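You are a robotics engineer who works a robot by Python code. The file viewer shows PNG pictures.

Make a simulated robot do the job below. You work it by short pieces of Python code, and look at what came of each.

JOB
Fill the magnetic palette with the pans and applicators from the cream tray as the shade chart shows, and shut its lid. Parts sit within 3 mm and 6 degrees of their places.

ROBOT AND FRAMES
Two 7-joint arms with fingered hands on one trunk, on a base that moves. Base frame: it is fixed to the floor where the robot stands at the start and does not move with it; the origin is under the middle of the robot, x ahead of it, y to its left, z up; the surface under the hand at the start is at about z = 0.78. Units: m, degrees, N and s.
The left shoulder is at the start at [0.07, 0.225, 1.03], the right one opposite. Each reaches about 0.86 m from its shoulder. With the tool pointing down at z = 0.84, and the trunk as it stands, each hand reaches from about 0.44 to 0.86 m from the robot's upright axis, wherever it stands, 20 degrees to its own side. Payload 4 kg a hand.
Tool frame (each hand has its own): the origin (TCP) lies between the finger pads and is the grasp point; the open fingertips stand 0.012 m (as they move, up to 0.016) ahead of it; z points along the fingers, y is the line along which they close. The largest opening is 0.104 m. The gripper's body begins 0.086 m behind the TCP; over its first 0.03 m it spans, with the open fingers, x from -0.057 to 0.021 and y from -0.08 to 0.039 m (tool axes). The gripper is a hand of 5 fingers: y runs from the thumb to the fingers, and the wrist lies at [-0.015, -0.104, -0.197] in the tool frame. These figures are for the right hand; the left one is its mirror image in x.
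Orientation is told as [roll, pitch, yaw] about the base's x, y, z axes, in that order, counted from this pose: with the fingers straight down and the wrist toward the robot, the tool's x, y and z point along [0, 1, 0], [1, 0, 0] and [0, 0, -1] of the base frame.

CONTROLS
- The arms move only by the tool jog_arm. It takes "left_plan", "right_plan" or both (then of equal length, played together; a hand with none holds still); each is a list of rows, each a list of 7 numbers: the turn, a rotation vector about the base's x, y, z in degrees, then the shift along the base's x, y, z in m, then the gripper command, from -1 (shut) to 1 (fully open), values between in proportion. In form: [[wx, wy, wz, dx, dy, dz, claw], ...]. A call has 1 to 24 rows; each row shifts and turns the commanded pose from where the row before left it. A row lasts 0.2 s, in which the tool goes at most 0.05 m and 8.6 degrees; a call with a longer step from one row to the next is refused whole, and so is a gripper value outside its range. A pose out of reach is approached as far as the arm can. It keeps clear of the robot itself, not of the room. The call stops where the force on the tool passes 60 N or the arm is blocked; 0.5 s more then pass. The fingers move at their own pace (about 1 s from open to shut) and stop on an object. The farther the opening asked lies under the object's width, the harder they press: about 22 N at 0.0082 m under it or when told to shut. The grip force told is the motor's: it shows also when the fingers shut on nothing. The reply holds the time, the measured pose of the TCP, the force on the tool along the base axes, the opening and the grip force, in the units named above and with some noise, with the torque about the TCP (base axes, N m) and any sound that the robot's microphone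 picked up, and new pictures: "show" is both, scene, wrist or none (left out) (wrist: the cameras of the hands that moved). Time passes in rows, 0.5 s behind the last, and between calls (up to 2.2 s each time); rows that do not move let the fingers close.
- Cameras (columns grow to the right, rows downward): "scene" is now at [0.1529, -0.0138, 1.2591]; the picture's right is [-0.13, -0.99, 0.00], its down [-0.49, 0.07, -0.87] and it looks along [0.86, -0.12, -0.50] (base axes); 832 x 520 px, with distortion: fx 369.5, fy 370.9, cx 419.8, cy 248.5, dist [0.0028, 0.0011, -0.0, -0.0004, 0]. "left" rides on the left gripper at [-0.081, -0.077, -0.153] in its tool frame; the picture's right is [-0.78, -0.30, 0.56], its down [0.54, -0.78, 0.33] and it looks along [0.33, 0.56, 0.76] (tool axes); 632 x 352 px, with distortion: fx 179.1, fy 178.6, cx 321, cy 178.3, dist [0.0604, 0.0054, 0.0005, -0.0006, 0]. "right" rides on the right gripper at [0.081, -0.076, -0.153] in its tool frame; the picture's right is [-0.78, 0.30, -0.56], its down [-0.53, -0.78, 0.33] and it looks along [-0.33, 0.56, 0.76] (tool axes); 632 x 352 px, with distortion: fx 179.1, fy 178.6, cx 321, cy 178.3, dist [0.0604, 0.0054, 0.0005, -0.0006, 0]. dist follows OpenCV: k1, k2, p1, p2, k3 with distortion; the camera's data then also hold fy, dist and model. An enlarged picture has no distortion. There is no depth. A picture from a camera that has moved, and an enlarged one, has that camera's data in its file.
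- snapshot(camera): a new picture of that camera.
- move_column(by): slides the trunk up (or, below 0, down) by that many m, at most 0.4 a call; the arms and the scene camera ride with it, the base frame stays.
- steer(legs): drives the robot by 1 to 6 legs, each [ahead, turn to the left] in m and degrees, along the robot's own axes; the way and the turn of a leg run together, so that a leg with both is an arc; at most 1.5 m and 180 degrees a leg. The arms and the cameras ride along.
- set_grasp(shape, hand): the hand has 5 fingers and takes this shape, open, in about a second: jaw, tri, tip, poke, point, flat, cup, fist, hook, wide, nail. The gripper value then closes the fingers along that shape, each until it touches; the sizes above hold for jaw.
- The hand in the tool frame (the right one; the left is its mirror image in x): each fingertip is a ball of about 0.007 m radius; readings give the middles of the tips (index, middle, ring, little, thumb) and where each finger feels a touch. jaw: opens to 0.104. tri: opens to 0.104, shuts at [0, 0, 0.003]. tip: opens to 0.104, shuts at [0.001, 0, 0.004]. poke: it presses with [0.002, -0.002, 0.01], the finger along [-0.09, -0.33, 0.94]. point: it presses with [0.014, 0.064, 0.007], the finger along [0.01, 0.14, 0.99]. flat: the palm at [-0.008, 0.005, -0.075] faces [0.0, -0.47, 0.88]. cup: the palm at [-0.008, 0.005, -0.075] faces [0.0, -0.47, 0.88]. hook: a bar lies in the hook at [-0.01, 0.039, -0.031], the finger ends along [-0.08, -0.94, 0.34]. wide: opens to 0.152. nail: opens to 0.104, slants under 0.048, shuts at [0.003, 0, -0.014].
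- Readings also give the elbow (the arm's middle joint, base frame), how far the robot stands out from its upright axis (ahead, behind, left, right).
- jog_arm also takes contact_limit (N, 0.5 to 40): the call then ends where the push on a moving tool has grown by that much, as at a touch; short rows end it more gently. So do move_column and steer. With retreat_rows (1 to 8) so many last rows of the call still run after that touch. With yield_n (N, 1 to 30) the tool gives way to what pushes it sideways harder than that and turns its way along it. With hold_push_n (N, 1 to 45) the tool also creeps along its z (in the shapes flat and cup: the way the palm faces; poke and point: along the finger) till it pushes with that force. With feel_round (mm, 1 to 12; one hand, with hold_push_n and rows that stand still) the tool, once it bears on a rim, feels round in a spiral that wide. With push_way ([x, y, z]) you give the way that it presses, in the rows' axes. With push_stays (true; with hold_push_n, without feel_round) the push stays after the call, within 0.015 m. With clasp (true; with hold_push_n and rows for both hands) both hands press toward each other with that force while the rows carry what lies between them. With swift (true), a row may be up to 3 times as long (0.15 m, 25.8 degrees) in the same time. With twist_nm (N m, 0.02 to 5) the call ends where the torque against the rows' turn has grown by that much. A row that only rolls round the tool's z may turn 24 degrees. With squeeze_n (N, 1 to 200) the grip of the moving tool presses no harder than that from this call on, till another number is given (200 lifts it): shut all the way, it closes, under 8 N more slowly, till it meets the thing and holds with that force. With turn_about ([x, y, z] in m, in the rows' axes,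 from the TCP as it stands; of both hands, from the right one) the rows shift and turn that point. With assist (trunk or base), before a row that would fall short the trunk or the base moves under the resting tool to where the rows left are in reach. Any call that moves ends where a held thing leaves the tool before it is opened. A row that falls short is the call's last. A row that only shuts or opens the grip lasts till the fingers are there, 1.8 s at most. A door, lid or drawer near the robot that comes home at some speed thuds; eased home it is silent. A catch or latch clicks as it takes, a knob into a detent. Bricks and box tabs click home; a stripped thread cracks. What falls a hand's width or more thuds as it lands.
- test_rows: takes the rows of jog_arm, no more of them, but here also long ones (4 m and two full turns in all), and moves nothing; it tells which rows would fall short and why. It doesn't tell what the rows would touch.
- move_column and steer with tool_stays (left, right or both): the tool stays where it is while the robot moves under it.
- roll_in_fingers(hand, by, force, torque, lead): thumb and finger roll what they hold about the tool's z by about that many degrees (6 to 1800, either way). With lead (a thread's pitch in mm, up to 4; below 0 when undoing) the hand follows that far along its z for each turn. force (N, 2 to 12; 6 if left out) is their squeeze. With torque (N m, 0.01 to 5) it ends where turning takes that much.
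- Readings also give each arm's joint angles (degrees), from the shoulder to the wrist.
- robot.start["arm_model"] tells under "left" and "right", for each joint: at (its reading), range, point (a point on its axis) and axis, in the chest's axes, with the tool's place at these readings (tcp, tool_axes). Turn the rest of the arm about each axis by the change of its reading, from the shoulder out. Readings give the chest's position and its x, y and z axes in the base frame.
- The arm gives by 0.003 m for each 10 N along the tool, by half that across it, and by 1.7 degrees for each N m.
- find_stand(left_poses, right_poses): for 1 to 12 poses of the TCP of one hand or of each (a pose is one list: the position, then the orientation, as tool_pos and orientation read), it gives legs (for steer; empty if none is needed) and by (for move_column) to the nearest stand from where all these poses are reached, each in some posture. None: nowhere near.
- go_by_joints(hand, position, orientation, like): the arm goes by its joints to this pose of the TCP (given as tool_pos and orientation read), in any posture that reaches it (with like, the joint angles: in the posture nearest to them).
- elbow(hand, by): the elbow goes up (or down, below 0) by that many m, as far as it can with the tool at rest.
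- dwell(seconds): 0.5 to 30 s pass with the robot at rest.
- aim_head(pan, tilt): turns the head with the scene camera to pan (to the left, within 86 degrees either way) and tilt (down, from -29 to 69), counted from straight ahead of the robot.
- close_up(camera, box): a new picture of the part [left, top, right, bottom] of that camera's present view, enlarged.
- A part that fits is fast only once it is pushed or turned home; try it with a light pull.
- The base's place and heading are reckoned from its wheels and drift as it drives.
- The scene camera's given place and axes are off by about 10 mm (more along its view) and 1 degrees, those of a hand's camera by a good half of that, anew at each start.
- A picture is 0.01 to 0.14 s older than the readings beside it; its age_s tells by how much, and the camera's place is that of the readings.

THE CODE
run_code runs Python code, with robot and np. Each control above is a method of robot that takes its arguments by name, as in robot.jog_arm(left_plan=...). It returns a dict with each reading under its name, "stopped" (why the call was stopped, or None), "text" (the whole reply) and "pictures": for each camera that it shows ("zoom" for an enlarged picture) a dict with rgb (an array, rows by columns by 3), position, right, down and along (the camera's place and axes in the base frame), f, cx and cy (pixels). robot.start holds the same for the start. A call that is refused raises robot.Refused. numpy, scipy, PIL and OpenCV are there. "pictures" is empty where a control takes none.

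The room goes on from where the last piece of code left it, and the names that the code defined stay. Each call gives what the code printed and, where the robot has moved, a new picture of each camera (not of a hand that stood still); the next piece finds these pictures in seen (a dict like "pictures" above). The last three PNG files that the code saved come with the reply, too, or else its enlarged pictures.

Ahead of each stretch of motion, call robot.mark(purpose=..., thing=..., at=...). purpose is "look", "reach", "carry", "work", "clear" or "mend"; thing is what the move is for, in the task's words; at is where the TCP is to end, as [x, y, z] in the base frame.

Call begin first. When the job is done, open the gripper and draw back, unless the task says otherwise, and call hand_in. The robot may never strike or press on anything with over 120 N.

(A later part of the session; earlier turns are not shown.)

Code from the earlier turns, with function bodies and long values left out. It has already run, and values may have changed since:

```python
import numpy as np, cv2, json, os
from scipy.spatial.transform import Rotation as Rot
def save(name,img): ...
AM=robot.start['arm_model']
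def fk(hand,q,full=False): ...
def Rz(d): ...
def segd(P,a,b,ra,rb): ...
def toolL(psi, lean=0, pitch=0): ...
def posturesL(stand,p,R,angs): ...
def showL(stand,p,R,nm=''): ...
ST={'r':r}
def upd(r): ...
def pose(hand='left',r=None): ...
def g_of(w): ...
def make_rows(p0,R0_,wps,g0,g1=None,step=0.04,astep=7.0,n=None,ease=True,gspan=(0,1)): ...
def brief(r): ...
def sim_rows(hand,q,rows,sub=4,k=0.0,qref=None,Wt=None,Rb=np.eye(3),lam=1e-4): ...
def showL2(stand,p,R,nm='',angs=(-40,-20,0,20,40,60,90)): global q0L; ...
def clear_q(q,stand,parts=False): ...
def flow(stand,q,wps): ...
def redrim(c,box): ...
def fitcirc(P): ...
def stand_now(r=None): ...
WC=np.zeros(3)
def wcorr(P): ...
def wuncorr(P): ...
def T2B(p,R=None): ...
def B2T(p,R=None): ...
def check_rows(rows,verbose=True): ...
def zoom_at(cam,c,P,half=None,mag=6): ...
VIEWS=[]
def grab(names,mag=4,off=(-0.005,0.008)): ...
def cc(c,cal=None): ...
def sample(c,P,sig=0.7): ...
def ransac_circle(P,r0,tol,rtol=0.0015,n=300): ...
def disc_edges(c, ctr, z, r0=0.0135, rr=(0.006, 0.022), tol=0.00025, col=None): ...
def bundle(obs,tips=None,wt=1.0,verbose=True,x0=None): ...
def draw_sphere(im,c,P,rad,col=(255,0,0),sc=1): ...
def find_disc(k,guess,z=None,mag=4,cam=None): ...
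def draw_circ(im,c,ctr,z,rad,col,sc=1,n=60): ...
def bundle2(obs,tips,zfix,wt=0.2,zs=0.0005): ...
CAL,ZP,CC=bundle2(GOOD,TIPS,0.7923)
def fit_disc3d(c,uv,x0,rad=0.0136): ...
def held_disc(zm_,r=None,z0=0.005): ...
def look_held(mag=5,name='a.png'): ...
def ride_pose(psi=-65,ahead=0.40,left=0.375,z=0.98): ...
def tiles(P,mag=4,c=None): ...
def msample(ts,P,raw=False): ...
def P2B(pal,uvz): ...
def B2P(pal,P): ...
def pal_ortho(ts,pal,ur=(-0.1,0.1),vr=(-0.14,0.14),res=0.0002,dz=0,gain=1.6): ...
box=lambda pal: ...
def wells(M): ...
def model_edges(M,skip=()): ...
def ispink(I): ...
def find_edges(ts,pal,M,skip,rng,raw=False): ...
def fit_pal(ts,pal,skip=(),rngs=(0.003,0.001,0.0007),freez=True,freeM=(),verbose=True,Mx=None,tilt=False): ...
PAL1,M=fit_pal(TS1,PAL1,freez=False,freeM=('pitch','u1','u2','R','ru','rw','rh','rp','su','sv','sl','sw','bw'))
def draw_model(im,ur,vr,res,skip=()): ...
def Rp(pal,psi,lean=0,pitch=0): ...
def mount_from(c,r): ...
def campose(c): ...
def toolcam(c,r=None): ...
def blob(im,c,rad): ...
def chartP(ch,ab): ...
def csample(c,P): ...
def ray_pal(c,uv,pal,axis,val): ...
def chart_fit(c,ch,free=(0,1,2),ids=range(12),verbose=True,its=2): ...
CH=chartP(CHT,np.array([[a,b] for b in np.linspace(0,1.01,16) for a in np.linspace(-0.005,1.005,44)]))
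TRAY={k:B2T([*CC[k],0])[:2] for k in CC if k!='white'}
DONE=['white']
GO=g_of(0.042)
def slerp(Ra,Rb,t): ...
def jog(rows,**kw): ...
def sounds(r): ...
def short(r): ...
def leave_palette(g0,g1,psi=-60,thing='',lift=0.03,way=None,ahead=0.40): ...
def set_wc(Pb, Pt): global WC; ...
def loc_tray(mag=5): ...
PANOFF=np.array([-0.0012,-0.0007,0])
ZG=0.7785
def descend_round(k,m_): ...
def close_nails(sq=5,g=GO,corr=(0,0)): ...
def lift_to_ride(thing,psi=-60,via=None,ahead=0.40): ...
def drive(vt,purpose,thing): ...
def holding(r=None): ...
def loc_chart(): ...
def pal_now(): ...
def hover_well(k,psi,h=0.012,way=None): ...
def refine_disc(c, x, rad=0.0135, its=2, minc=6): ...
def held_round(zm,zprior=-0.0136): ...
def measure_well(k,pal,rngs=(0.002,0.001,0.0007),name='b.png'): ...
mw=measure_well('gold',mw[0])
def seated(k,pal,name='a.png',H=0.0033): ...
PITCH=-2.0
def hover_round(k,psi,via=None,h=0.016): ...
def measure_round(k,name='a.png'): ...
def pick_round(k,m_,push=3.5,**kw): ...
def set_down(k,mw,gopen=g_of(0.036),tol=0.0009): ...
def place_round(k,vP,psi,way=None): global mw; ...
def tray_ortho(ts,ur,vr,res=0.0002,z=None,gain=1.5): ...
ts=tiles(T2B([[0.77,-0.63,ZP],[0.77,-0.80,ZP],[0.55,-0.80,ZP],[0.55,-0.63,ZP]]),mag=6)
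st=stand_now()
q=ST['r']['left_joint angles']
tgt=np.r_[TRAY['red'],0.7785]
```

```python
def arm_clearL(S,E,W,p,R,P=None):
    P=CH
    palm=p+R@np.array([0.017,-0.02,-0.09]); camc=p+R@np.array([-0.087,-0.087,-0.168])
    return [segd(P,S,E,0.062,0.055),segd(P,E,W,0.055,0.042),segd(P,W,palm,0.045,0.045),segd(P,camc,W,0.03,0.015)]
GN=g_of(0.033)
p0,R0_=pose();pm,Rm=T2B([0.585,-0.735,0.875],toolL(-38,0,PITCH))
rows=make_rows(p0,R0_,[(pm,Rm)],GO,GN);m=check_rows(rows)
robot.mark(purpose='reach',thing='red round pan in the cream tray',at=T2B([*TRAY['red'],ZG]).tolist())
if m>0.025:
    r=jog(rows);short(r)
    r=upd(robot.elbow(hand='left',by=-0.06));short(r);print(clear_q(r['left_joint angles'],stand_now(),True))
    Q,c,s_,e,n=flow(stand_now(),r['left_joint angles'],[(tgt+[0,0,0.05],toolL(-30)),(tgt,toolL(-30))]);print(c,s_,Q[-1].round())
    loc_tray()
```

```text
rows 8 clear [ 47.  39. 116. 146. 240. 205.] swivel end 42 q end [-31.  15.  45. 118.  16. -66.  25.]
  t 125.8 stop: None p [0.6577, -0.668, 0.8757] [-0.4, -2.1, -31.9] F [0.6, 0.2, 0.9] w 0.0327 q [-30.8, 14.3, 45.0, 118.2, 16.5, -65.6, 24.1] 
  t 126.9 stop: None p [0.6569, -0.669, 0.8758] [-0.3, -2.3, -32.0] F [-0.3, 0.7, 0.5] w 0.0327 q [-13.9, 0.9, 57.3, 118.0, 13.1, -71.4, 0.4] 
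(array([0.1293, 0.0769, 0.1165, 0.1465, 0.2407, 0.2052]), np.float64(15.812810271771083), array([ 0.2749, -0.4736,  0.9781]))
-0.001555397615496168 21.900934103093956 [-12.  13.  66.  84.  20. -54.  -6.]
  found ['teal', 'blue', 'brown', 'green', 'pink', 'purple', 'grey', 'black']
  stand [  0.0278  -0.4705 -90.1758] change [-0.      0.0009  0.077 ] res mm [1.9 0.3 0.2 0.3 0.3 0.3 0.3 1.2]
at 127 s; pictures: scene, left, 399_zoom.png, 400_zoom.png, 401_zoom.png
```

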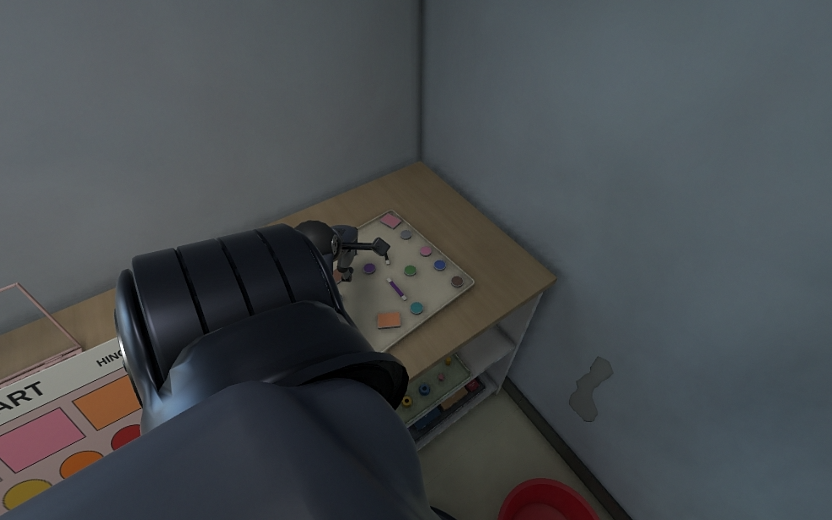

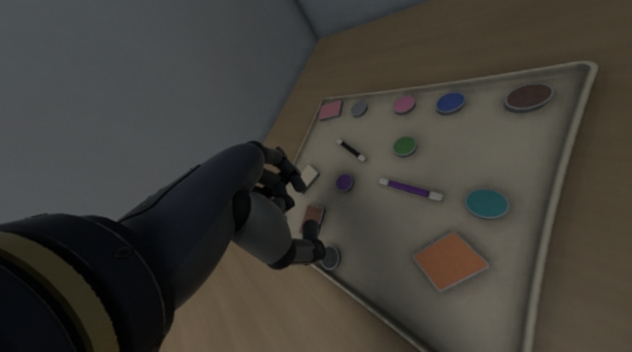

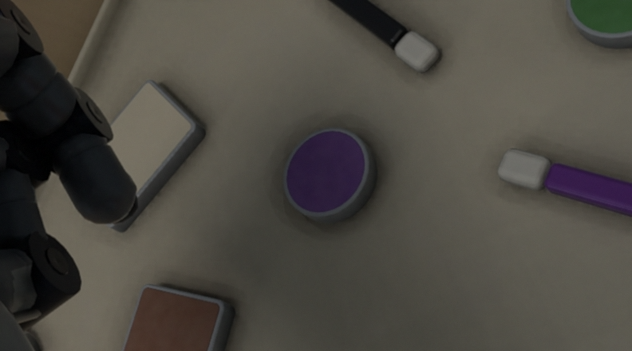

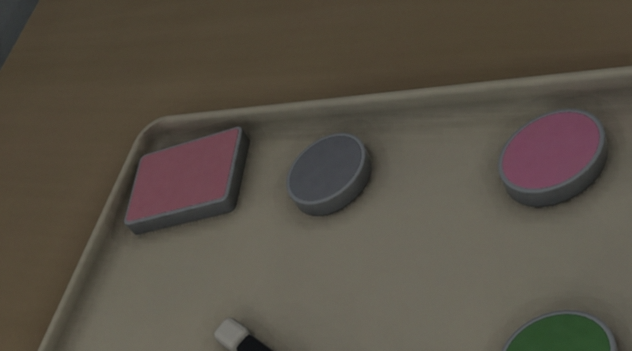

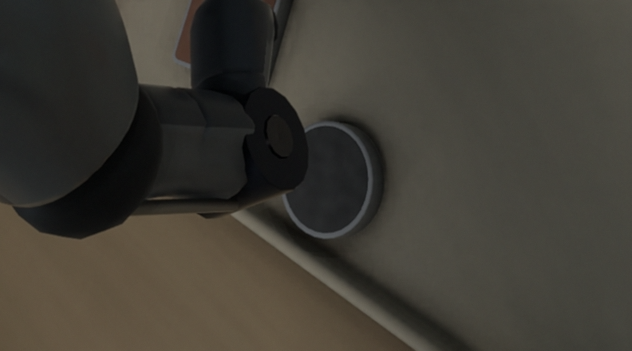

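```python
st=stand_now()
print('angs -10 0 10 20 30 40')
for hd in (-90,-100,-110,-120):
    print('heading',hd)
    s2=[st[0],st[1],hd,st[3]]
    for nm,p,R in (('red',np.r_[TRAY['red'],ZG],toolL(-30)),('creamR',[0.708,-0.772,ZG],toolL(-104,14)),('brownR',[0.646,-0.709,ZG],toolL(-78,14)),('black',np.r_[TRAY['black'],ZG],toolL(3)),('pinkR',[0.734,-0.922,ZG],toolL(16,12))):
        showL2(s2,p,R,nm,angs=(-10,0,10,20,30,40))
showL2(st,np.r_[TRAY['red'],ZG],toolL(-30,12),'red lean',angs=(-10,0,10,20,30,40))
showL2(st[:3]+[1.40],np.r_[TRAY['red'],ZG],toolL(-30,0),'red high',angs=(-10,0,10,20,30,40))
save('a.png',np.zeros((8,8,3),np.uint8))
```

```text
angs -10 0 10 20 30 40
heading -90
     red d=0.504    57    39    20     1   -16   -31 [ -5.  11.  73.  84.  17. -57. -15.]
  creamR d=0.568    77    56    36    16    -2   -17 [  2.  25.  67.  62.  45. -72. -95.]
  brownR d=0.477    62    46    29    12    -4   -18 [ -6.   5.  71.  91.  34. -64. -69.]
   black d=0.421   116   103    87    70    54    40 [-12.  -5.  53. 105. -19. -66.  45.]
   pinkR d=0.669  
heading -100
     red d=0.512    73    56    38    20     4   -11 [ -7.  11.  89.  81.  21. -57. -22.]
  creamR d=0.574    96    77    58    39    23     7 [  -5.   26.   83.   60.   46.  -75. -100.]
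  brownR d=0.484    75    61    46    30    14     0 [ -7.   4.  88.  89.  38. -67. -75.]
   black d=0.420   128   118   105    90    75    61 [-10.  -9.  71. 106. -15. -63.  36.]
   pinkR d=0.654  
heading -110
     red d=0.528    84    70    54    38    23     8 [-11.  12. 104.  77.  25. -58. -29.]
  creamR d=0.588   112    96    80    64    48    35 [ -13.   28.  100.   54.   47.  -76. -105.]
  brownR d=0.499    85    73    60    45    31    18 [ -9.   6. 103.  85.  40. -70. -81.]
   black d=0.427   132   128   119   107    94    81 [ -6. -10.  90. 104. -10. -60.  27.]
   pinkR d=0.648  
heading -120
     red d=0.550    91    79    66    53    39    27 [-17.  14. 119.  69.  28. -57. -34.]
  creamR d=0.609   122   110    98    87    75    64 [ -23.   30.  116.   44.   48.  -76. -112.]
  brownR d=0.521    90    81    70    57    45    33 [-13.   8. 118.  79.  42. -71. -86.]
   black d=0.442   132   132   128   119   108    97 [ -5.  -8. 107. 100.  -5. -59.  19.]
   pinkR d=0.650  
red lean d=0.496    80    61    40    21     3   -12 [ -4.   9.  67.  86.   1. -55.  -8.]
red high d=0.573    57    45    33    20     9    -2 [ -3.  14.  72.  61.  21. -38. -22.]
at 127 s; pictures: a.png
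```

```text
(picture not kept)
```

```python
st=stand_now();q=ST['r']['left_joint angles'];pT,RT_=B2T(*pose());c0=np.array([st[0],st[1],0])
wps=[(c0+Rz(a)@(pT-c0),Rz(a)@RT_) for a in (6,12,18)]
Q,c,s_,e,n=flow(st,q,wps);s2=[st[0],st[1],st[2]-18,st[3]];print(Q[-1].round(),clear_q(Q[-1],s2))
Q2,c,s_,e,n=flow(s2,Q[-1],[(tgt+[0,0,0.05],toolL(-30)),(tgt,toolL(-30))]);print(c,s_,Q2[-1].round())
if c>0.025:
    r=upd(robot.steer(legs=[[0,-18]],tool_stays='left'));short(r);print(stand_now(),clear_q(r['left_joint angles'],stand_now()))
    loc_tray()
    Q2,c,s_,e,n=flow(stand_now(),r['left_joint angles'],[(tgt+[0,0,0.05],toolL(-30)),(tgt,toolL(-30))]);print(c,s_,Q2[-1].round())
save('a.png',np.zeros((8,8,3),np.uint8))
```

```text
[-27.  -4.  78. 116.  26. -66.   1.] (np.float64(0.0827008779790396), np.float64(33.25420824745848), array([ 0.2635, -0.4689,  1.0035]))
0.00853258609276708 36.66615522825634 [-27.  11.  83.  78.  33. -49.  -9.]
at 127 s; pictures: a.png
```

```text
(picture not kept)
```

```python
def sim_rows(hand,q,rows,sub=4,Rb=np.eye(3),lam=1e-4,j2min=12.5):
    q=np.array(q,float);lo,hi=np.array(AM[hand]['range']).T
    p,R=fk(hand,q);out=[]
    for row in rows:
        for s_ in range(sub):
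            p=p+Rb.T@np.array(row[3:6])/sub;R=Rot.from_rotvec(Rb.T@np.radians(row[:3])/sub).as_matrix()@R
            for it in range(3):
                t,Rt,pts,axs=fk(hand,q,True)
                e=np.r_[p-t,0.3*Rot.from_matrix(R@Rt.T).as_rotvec()]
                J=np.vstack([np.cross(axs,t-pts).T,0.3*axs.T]);w=np.ones(7)
                for tr in range(3):
                    Jp=(w[:,None]*J.T)@np.linalg.inv((J*w)@J.T+lam*np.eye(6));dq=Jp@e
                    qn=q+np.degrees(dq);bad=((qn>hi)&(dq>0))|((qn<lo)&(dq<0))
                    if not (bad&(w>0)).any(): break
                    w[bad]=0
                if qn[1]<j2min:
                    nv=np.linalg.svd(J)[2][-1]
                    if abs(nv[1])>0.05: qn=qn+nv*np.clip((j2min-qn[1])/nv[1],-4,4)
                q=np.clip(qn,lo,hi)
        out.append(q.copy())
    return np.array(out)
st=stand_now();q=ST['r']['left_joint angles']
for mid,ps in (([0.70,-0.78,0.84],-30),([0.72,-0.76,0.84],-20),([0.71,-0.80,0.85],-25),([0.72,-0.75,0.83],-10)):
    Q,c,s_,e,n=flow(st,q,[(mid,toolL(ps))]);out=[mid,ps,'leg1 c%.0f sw%.0f'%(c*1e3,s_)]
    for sw in (5,10):
        q2=posturesL(st,np.array(mid),toolL(ps),[sw])[1][0][1]
        Q2,c2,s2_,e,n=flow(st,q2,[(tgt+[0,0,0.03],toolL(-30)),(tgt,toolL(-30))]);out.append('| from %d: c%.0f sw%.0f'%(sw,c2*1e3,s2_))
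    print(*out)
for hd in (-100,-110):
    s2=[st[0],st[1],hd,st[3]]
    qT=np.array([-5,12.5,20,135,4,-98,17.])
    Q,c,s_,e,n=flow(s2,qT,[(tgt+[0,0,0.04],toolL(-30)),(tgt,toolL(-30))]);print('from ride pose, heading',hd,c,s_)
```

```text
[0.7, -0.78, 0.84] -30 leg1 c21 sw29 | from 5: c5 sw18 | from 10: c1 sw20
[0.72, -0.76, 0.84] -20 leg1 c24 sw26 | from 5: c4 sw18 | from 10: c-5 sw23
[0.71, -0.8, 0.85] -25 leg1 c31 sw25 | from 5: c4 sw19 | from 10: c-5 sw24
[0.72, -0.75, 0.83] -10 leg1 c32 sw22 | from 5: c-6 sw24 | from 10: c-14 sw29
from ride pose, heading -100 -0.004719078253607831 33.27046704215094
from ride pose, heading -110 -0.019140229568221537 66.65515741222279
at 127 s; pictures: none, as the robot has not moved
```

```python
def hover_round(k,psi,via=None,h=0.016,g0=GO,g=GO,mid=True):
    p0,R0_=pose();P,Rg=T2B([*TRAY[k],ZG+h],toolL(psi,0,PITCH));tg=P-Rg@(PANOFF+[0,0,-0.0136])*[1,1,0]
    m1=[(tg+(p0-tg)*np.array([0.15,0.15,0])+[0,0,0.05],slerp(R0_,Rg,0.9))] if mid else []
    rows=make_rows(p0,R0_,(via or [])+m1+[(tg,Rg)],g0,g);m=check_rows(rows)
    if m<0.025: print('too tight');return None
    print('  ',robot.test_rows(left_plan=rows)['text'].split('\n')[0])
    robot.mark(purpose='reach',thing=k+' round pan in the cream tray',at=(tg-[0,0,h]).tolist())
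    r=jog(rows);short(r);print('   clear now',clear_q(r['left_joint angles'],stand_now())[:2]);return measure_round(k)
m_=hover_round('red',42,via=[T2B([0.63,-0.73,0.865],toolL(0,0,PITCH))],g0=GN,g=GN,h=0.018)
print(ST['r']['left_fingertips'])
if m_ is not None:
    ts=tiles(T2B([[0.76,-0.635,ZP],[0.76,-0.73,ZP],[0.66,-0.73,ZP],[0.66,-0.635,ZP]]),mag=4)
    im=tray_ortho(ts,(0.65,0.78),(-0.75,-0.62),res=0.00015)
    p,R=pose()
    for i in (0,4):
        t=B2T(p+R@np.array(ST['r']['left_fingertips'][i])+np.r_[m_[0],0]);cv2.circle(im,(int((-0.62-t[1])/0.00015),int((0.78-t[0])/0.00015)),int(0.007/0.00015),(0,255,0),1)
    save('b.png',im)
```

```text
rows 13 clear [ 68.  48. 121. 151. 232. 207.] swivel end 13 q end [  1.  18.  53.  78. -28. -85.  79.]
   every row is in reach
  t 129.9 stop: None p [0.7798, -0.5962, 0.7963] [0.2, -1.7, 48.1] F [0.4, -0.3, 0.7] w 0.0327 q [14.7, 11.2, 69.5, 77.8, -44.7, -75.8, 65.5] 
   clear now (np.float64(0.12788402848389357), np.float64(-12.312194245243452))
  pan in tool mm [ 0.8 -2.6  5.2] r 13.56 n 57 corr [-2.5  0.4]
[[-0.0025, 0.0245, -0.0138], [0.0087, -0.0039, -0.0472], [0.0245, -0.0068, -0.0546], [0.0356, -0.0081, -0.0607], [-0.0012, -0.0248, -0.0151]]
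at 130 s; pictures: scene, left, a.png, b.png
```

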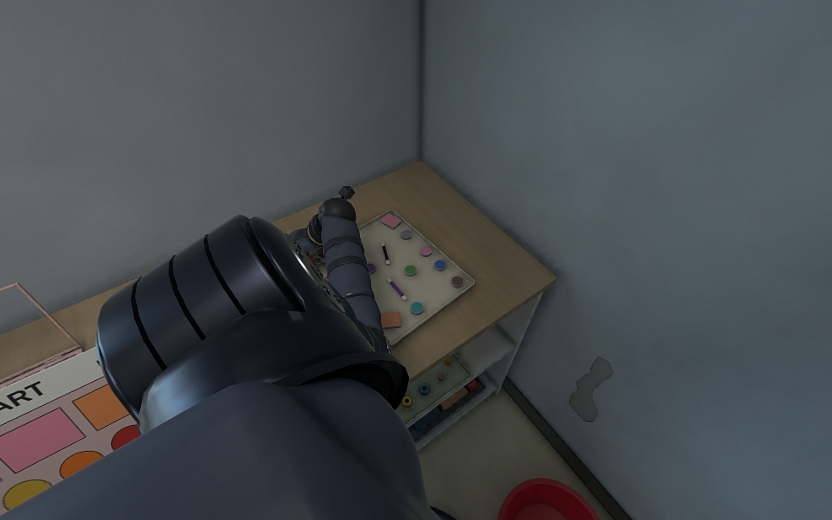

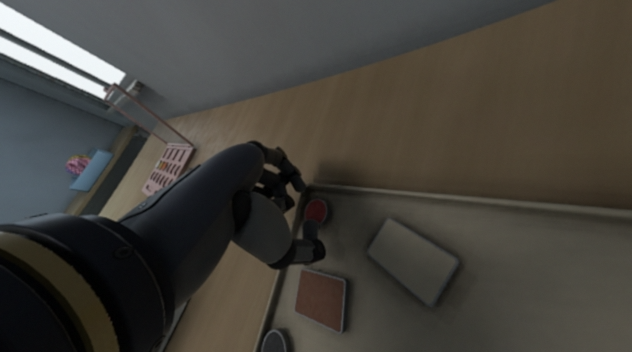

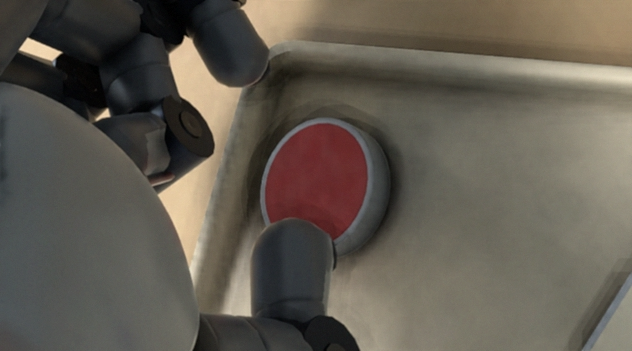

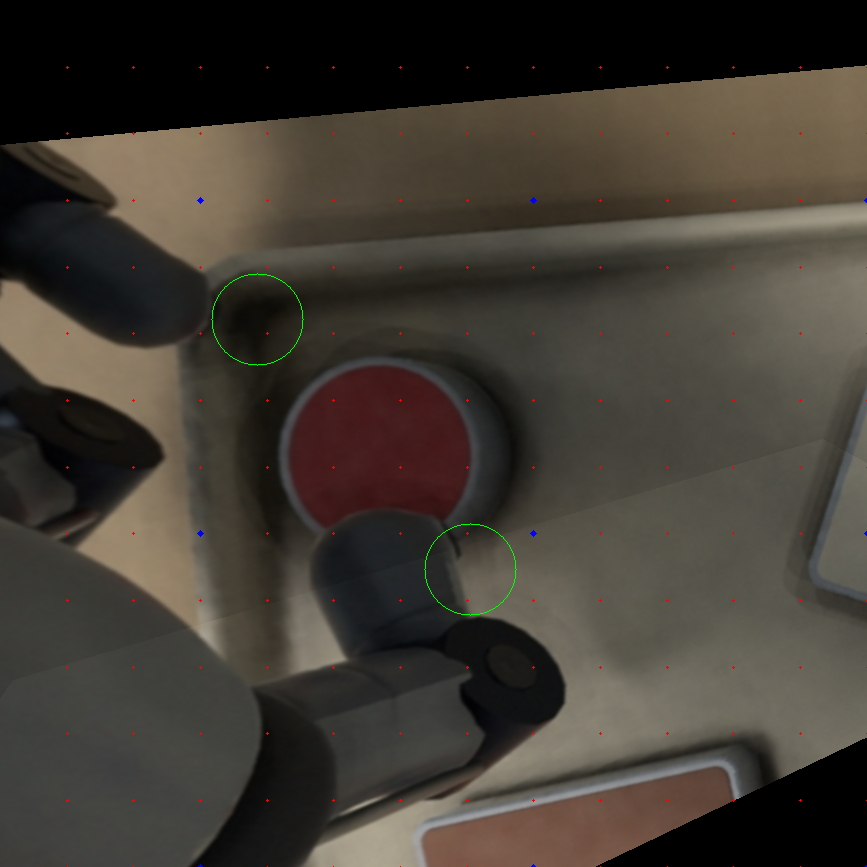

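```python
def descend_round(k,m_,g=GO,shift=(0,0)):
    d,zt=m_;dz=-(zt+0.0130);d=d+(pose()[1]@np.r_[shift,0])[:2]
    rows=[[0,0,0,d[0]*.8,d[1]*.8,dz*0.25,g],[0,0,0,d[0]*.2,d[1]*.2,dz*0.3,g],[0,0,0,0,0,dz*0.28,g],[0,0,0,0,0,dz*0.17,g]]
    r=jog(rows,contact_limit=3);short(r);print('  touch',r.get('left_touch'));return measure_round(k)
m2=descend_round('red',m_,g=GN,shift=(0.0005,-0.0018))
```

```text
t 131.5 stop: stopped in row 4 (left hand): the force on the tool changed by as much as was asked; the commanded pose now lies on the row's line, as far along as the tool got p [0.7748, -0.5979, 0.7821] [0.1, -2.0, 48.4] F [1.7, 0.1, 2.0] w 0.032 q [14.5, 10.6, 69.4, 75.7, -45.5, -74.1, 67.8] 
  touch [[0.0012, 0.0359, -0.0114], None, None, None, None]
  pan in tool mm [-1.4  2.  -8.8] r 13.59 n 72 corr [2.1 2. ]
at 131 s; pictures: scene, left, a.png
```

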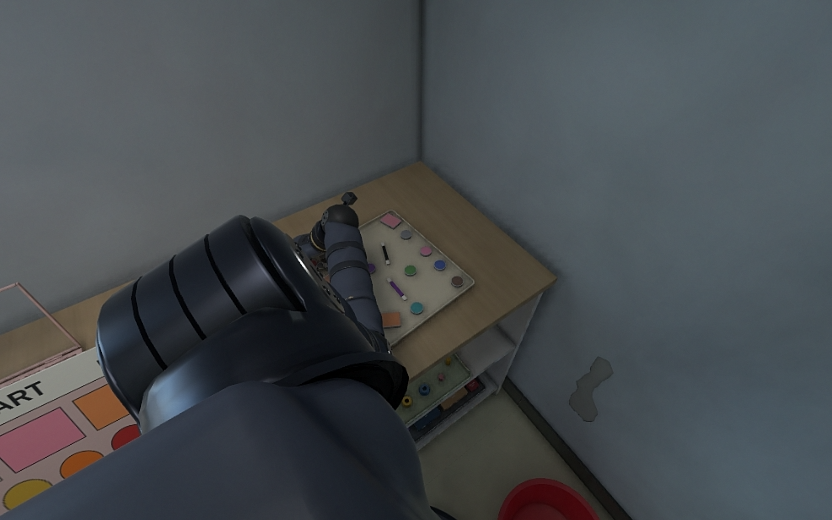

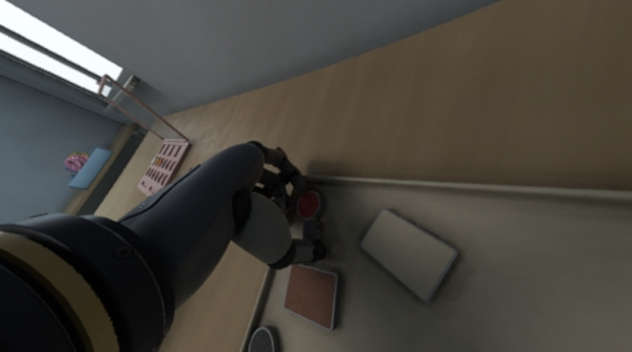

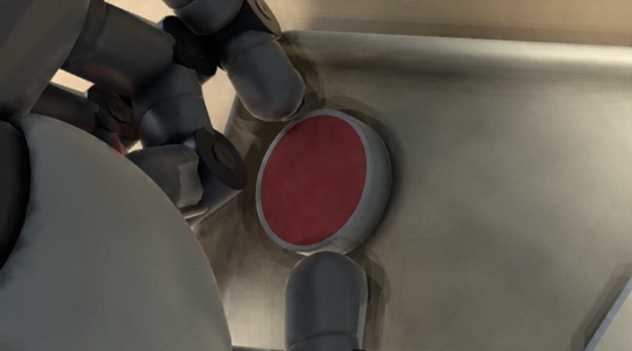

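```python
y=pose()[1][:,1].copy();y[2]=0;y/=np.linalg.norm(y)
robot.mark(purpose='reach',thing='red round pan, drawn out of the tray corner',at=(pose()[0]-y*0.012-[0,0,0.004]).tolist())
rows=[[0,0,0,*(-y[:2]*0.004),-0.0006,GN],[0,0,0,*(-y[:2]*0.004),-0.0014,GN],[0,0,0,*(-y[:2]*0.004),-0.0016,GN]]
r=jog(rows,contact_limit=4);short(r);print(r.get('left_touch'))
TRAY['red']=TRAY['red']-B2T(y*0.010)[:2]+B2T([0,0,0])[:2]
m2=measure_round('red')
```

```text
t 133.3 stop: None p [0.7674, -0.6061, 0.7782] [0.1, -1.9, 48.4] F [0.1, -0.6, 1.1] w 0.032 q [14.9, 9.4, 68.7, 76.2, -46.3, -74.2, 68.8] 
[[0.0039, 0.0423, -0.0136], None, None, None, None]
  pan in tool mm [ -2.4   1.1 -13.8] r 13.47 n 72 corr [2.1 0.5]
at 133 s; pictures: scene, left, a.png
```

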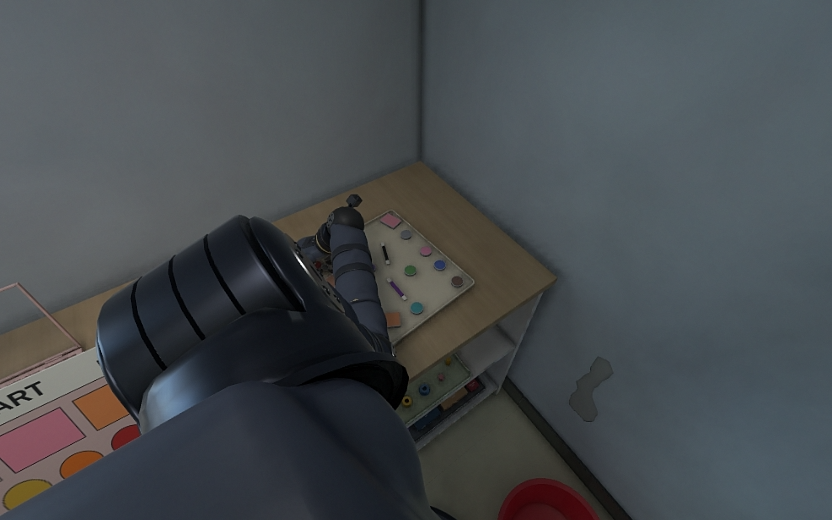

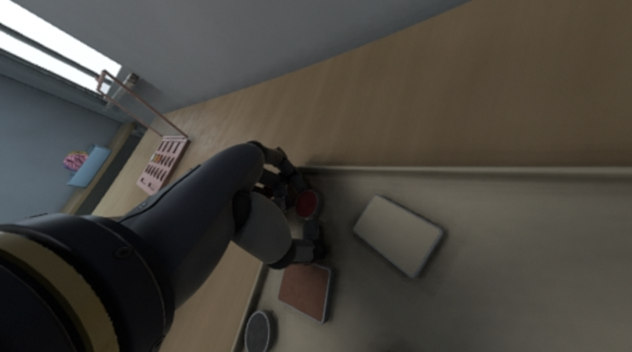

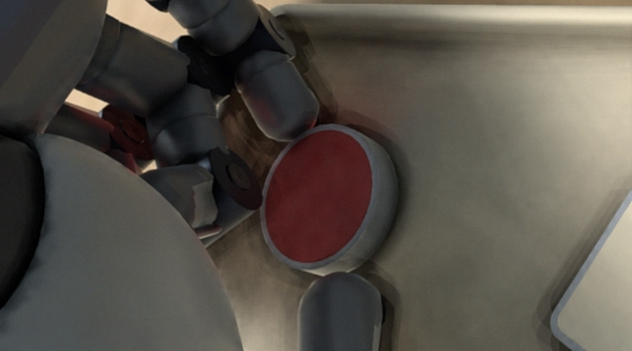

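```python
r=jog([[0,0,0,*(-y[:2]*0.003),0,GN],[0,0,0,0,0,0,GN],[0,0,0,0,0,0,-1],[0,0,0,0,0,0,-1]],squeeze_n=5,hold_push_n=3.5);short(r);print('  tips',r['left_fingertips'][0],r['left_fingertips'][4],'touch',r.get('left_touch'))
res=held_round(look_held(name='a.png',mag=6))
if holding():
    lift_to_ride('red round pan to its well',via=[T2B([0.55,-0.80,0.93],toolL(-20))])
    res=held_round(look_held(name='b.png',mag=6))
```

```text
t 135.0 stop: None p [0.7641, -0.6087, 0.7764] [0.1, -1.7, 48.4] F [-0.5, -0.4, 2.4] w 0.0257 q [15.0, 9.2, 68.6, 76.0, -46.4, -74.2, 69.1] 
  tips [-0.0035, 0.0203, -0.0138] [-0.0019, -0.0206, -0.015] touch [[-0.0033, 0.0145, -0.0136], None, None, None, [-0.0014, -0.0166, -0.0121]]
  held fit [ -2.65   0.05 -14.49] tilt [-0.  -0.9] n 98 mad 0.020 bottom [-2.39  0.21 -7.04]
rows 18 clear [ 60.  60. 198. 235. 228. 245.] swivel end 22 q end [ -6.  19.  17. 134.   8. -97.  24.]
  t 139.1 stop: None p [0.4887, -0.8249, 0.9797] [0.1, -0.2, -54.2] F [-0.9, 0.1, -0.4] w 0.0256 q [-5.6, 16.3, 18.2, 134.1, 6.3, -97.1, 21.0] 
  touch [[-0.0033, 0.0146, -0.0146], None, None, None, [-0.0023, -0.0137, -0.015]]
  held fit [ -2.75   0.3  -14.58] tilt [ 0.2 -0.8] n 89 mad 0.019 bottom [-2.43  0.5  -7.09]
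at 139 s; pictures: scene, left, a.png, b.png
```

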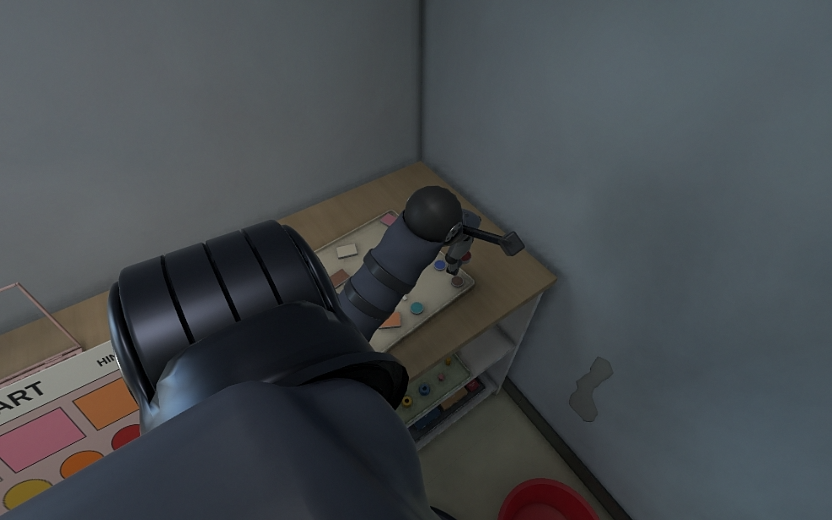

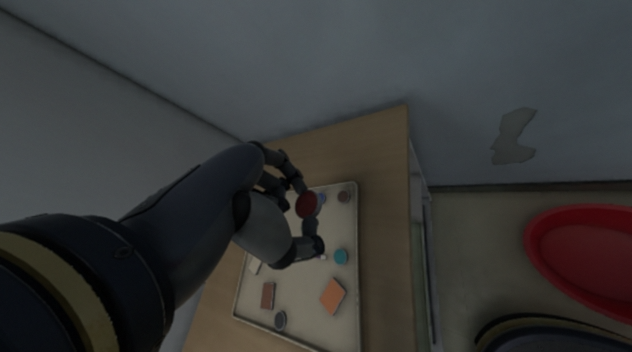

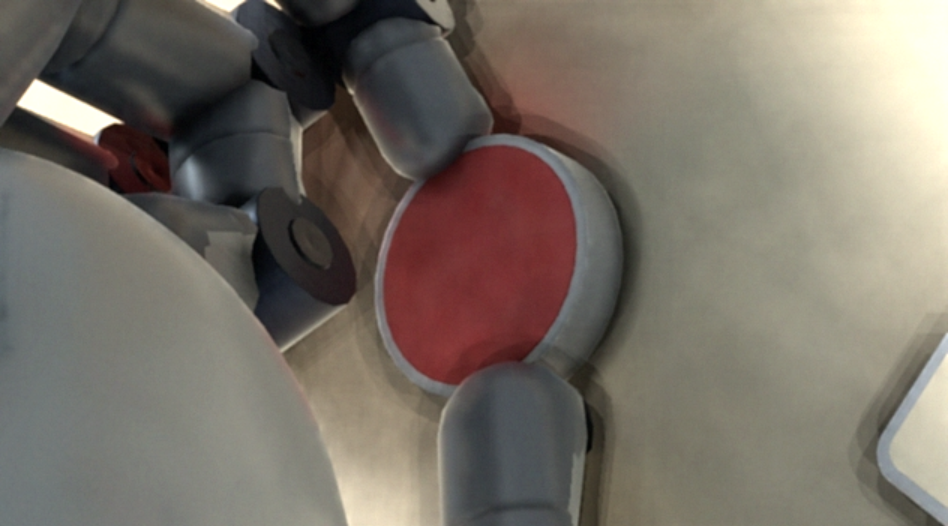

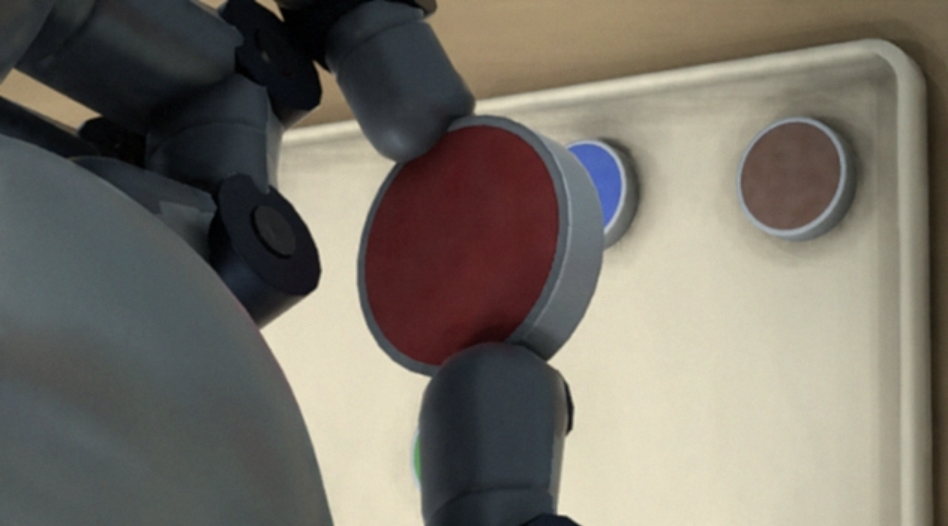

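```python
def hover_well(k,psi,h=0.010,way=None):
    res=held_round(look_held(name=None,mag=6));hb=res[0] if res else np.array([-0.001,-0.0005,-0.0067])
    pal=pal_now();Rg=Rp(pal,psi,0,-1.0);w=P2B(pal,[*wells(M)[k],h]);tg=w-Rg@hb
    p0,R0_=pose();wt=B2T(tg)
    way=way or [([0.52,0.04,0.96],0.1),([0.66,max(wt[1]+0.04,-0.01),0.885],0.7)]
    wps=[(T2B(P),slerp(R0_,Rg,t)) for P,t in way]+[(tg+[0,0,0.022],Rg),(tg,Rg)]
    rows=make_rows(p0,R0_,wps,-1);m=check_rows(rows);tx=robot.test_rows(left_plan=rows)['text'].split('\n')[0]
    if m<0.022 or 'every row' not in tx: print('too tight',tx);return None
    robot.mark(purpose='carry',thing=k+' round pan to its well',at=(tg-[0,0,h]).tolist())
    r=jog(rows);short(r);return measure_well(k,pal,rngs=(0.006,0.003,0.001,0.0007))
ok=place_round('red',0.335,-62)
```

```text
drive from [  0.028  -0.47  -90.176] leg -0.805 0.0 clear 41
  t 143.5 None stand [  0.024   0.323 -89.676   1.301] w 0.0256 
  stand [  0.0225   0.3239 -89.488 ] change [-0.0013  0.0012  0.1878] res mm [0. 0.]
  held fit [ -2.76   0.23 -14.65] tilt [ 0.2 -1.1] n 101 mad 0.019 bottom [-2.42  0.41 -7.12]
rows 13 clear [252. 120.  77.  45.  31.  88.] swivel end 32 q end [  3.  36.  35.  58.  42. -48. -24.]
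  t 146.6 stop: None p [0.7161, -0.0158, 0.7959] [-0.2, -1.0, -56.3] F [-0.2, 0.7, -0.2] w 0.0253 q [2.6, 36.3, 34.5, 58.3, 42.0, -48.2, -23.2] 
pal [ 0.6976 -0.0013  5.7953  0.7919] n 326 inl 294 mad mm 0.054
  held fit [ -2.85   0.32 -14.36] tilt [ 0.1 -1.1] n 98 mad 0.015 bottom [-2.61  0.42 -6.98]
  pan->well mm [ -1.52  -1.45 -11.26]
  t 147.7 stop: None p [0.7141, -0.0161, 0.7864] [-0.2, -1.0, -56.2] F [-0.8, -0.2, -0.3] w 0.0253 q [3.2, 35.9, 34.0, 56.5, 42.2, -46.6, -24.3] 
pal [ 0.6965 -0.0019  5.7931  0.7922] n 317 inl 281 mad mm 0.061
  held fit [ -2.83   0.35 -14.35] tilt [ 0.2 -1.1] n 97 mad 0.018 bottom [-2.58  0.45 -6.97]
  pan->well mm [ 0.56 -1.09 -1.15]
  t 148.2 stop: None p [0.7129, -0.0171, 0.7849] [-0.2, -1.0, -56.2] F [-0.5, -0.1, 0.2] w 0.0253 q [3.7, 35.9, 33.8, 55.8, 42.2, -46.3, -24.5] 
pal [ 0.6965 -0.0009  5.799   0.7924] n 315 inl 279 mad mm 0.054
  held fit [ -2.83   0.37 -14.35] tilt [ 0.1 -1.1] n 98 mad 0.020 bottom [-2.58  0.46 -6.98]
  pan->well mm [ 0.54  0.68 -0.27]
  t 149.4 stop: None p [0.7146, -0.0178, 0.7858] [-0.1, -0.9, -56.2] F [-0.3, -1.4, 2.3] w 0.0385 q [3.7, 36.0, 33.8, 55.8, 42.2, -46.4, -24.4] 
  seated: offset mm [0.35 0.09] tilt [-0.1  0.2] height mm 2.7
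  SEATED
at 149 s; pictures: scene, right, left, b.png, a.png
```

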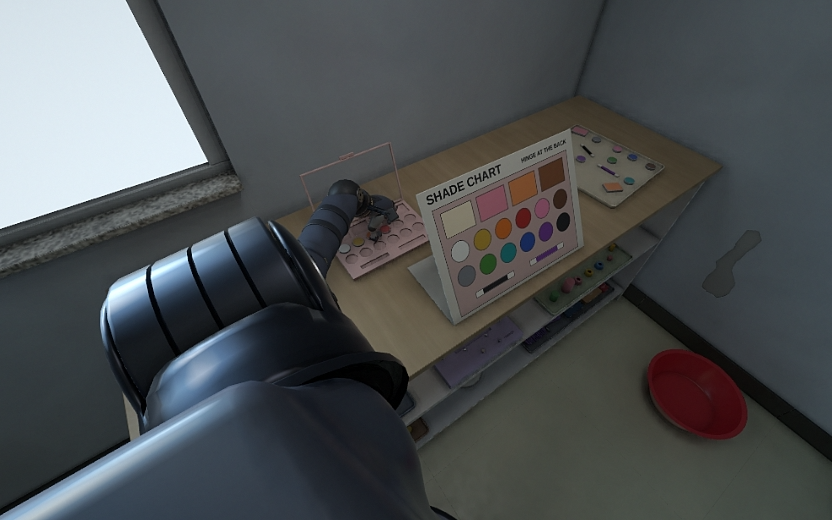

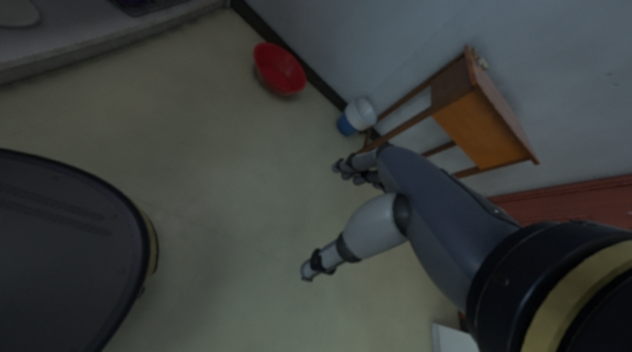

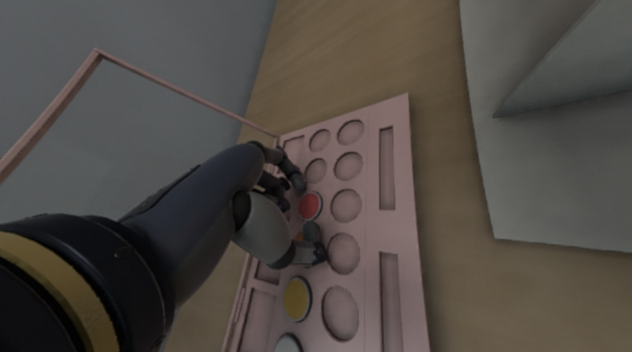

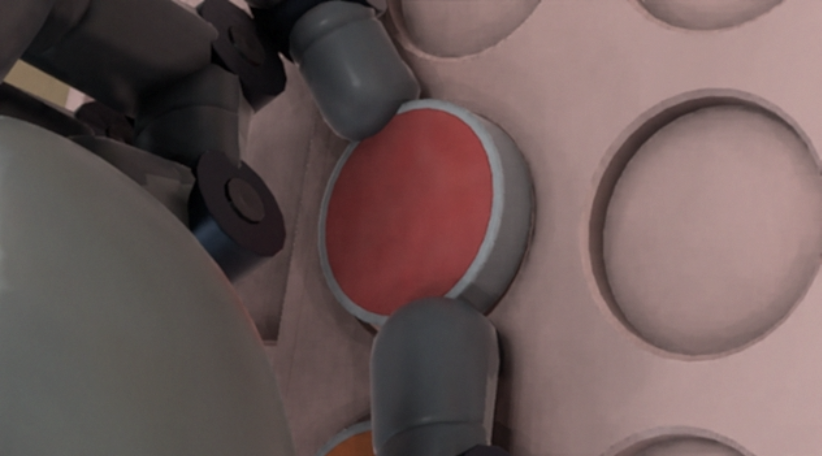

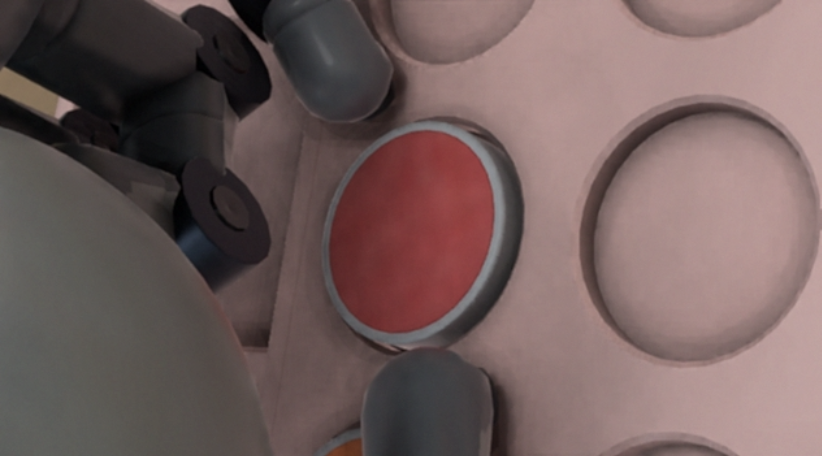

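```python
leave_palette(g_of(0.036),g_of(0.037),thing='red round pan in its well',psi=-50)
drive(-0.455,'reach','pink round pan in the cream tray')
loc_tray()
ts=tiles(T2B([[0.66,-0.66,ZP],[0.66,-0.98,ZP],[0.41,-0.98,ZP],[0.41,-0.66,ZP]]),mag=5)
save('a.png',tray_ortho(ts,(0.40,0.68),(-1.0,-0.64),res=0.00025))
WCs=WC.copy();WC=np.zeros(3)
save('b.png',tray_ortho([VIEWS[3]['z'][k] for k in VIEWS[3]['z']]+[VIEWS[4]['z'][k] for k in VIEWS[4]['z']],(0.40,0.80),(-1.0,-0.72),res=0.00025,gain=1.8))
WC=WCs
```

```text
rows 14 clear [255. 118.  82.  41.  32.  93.] swivel end 17 q end [  -4.   15.   15.  135.   -3. -101.   29.]
  t 152.7 stop: None p [0.403, -0.0344, 0.9787] [0.3, -0.1, -43.8] F [-0.3, -0.3, -0.4] w 0.0376 q [-3.8, 12.6, 15.5, 134.8, -4.1, -101.3, 26.8] 
drive from [  0.023   0.324 -89.488] leg 0.779 -0.4 clear 39
  t 156.9 None stand [  0.026  -0.443 -89.588   1.299] w 0.0376 
  found ['teal', 'blue', 'brown', 'green', 'pink', 'black']
  stand [  0.0309  -0.4482 -90.1281] change [ 0.0053 -0.0055 -0.5401] res mm [1.9 0.1 0.2 0.3 0.4 1.3]
at 157 s; pictures: scene, right, left, a.png, b.png
```

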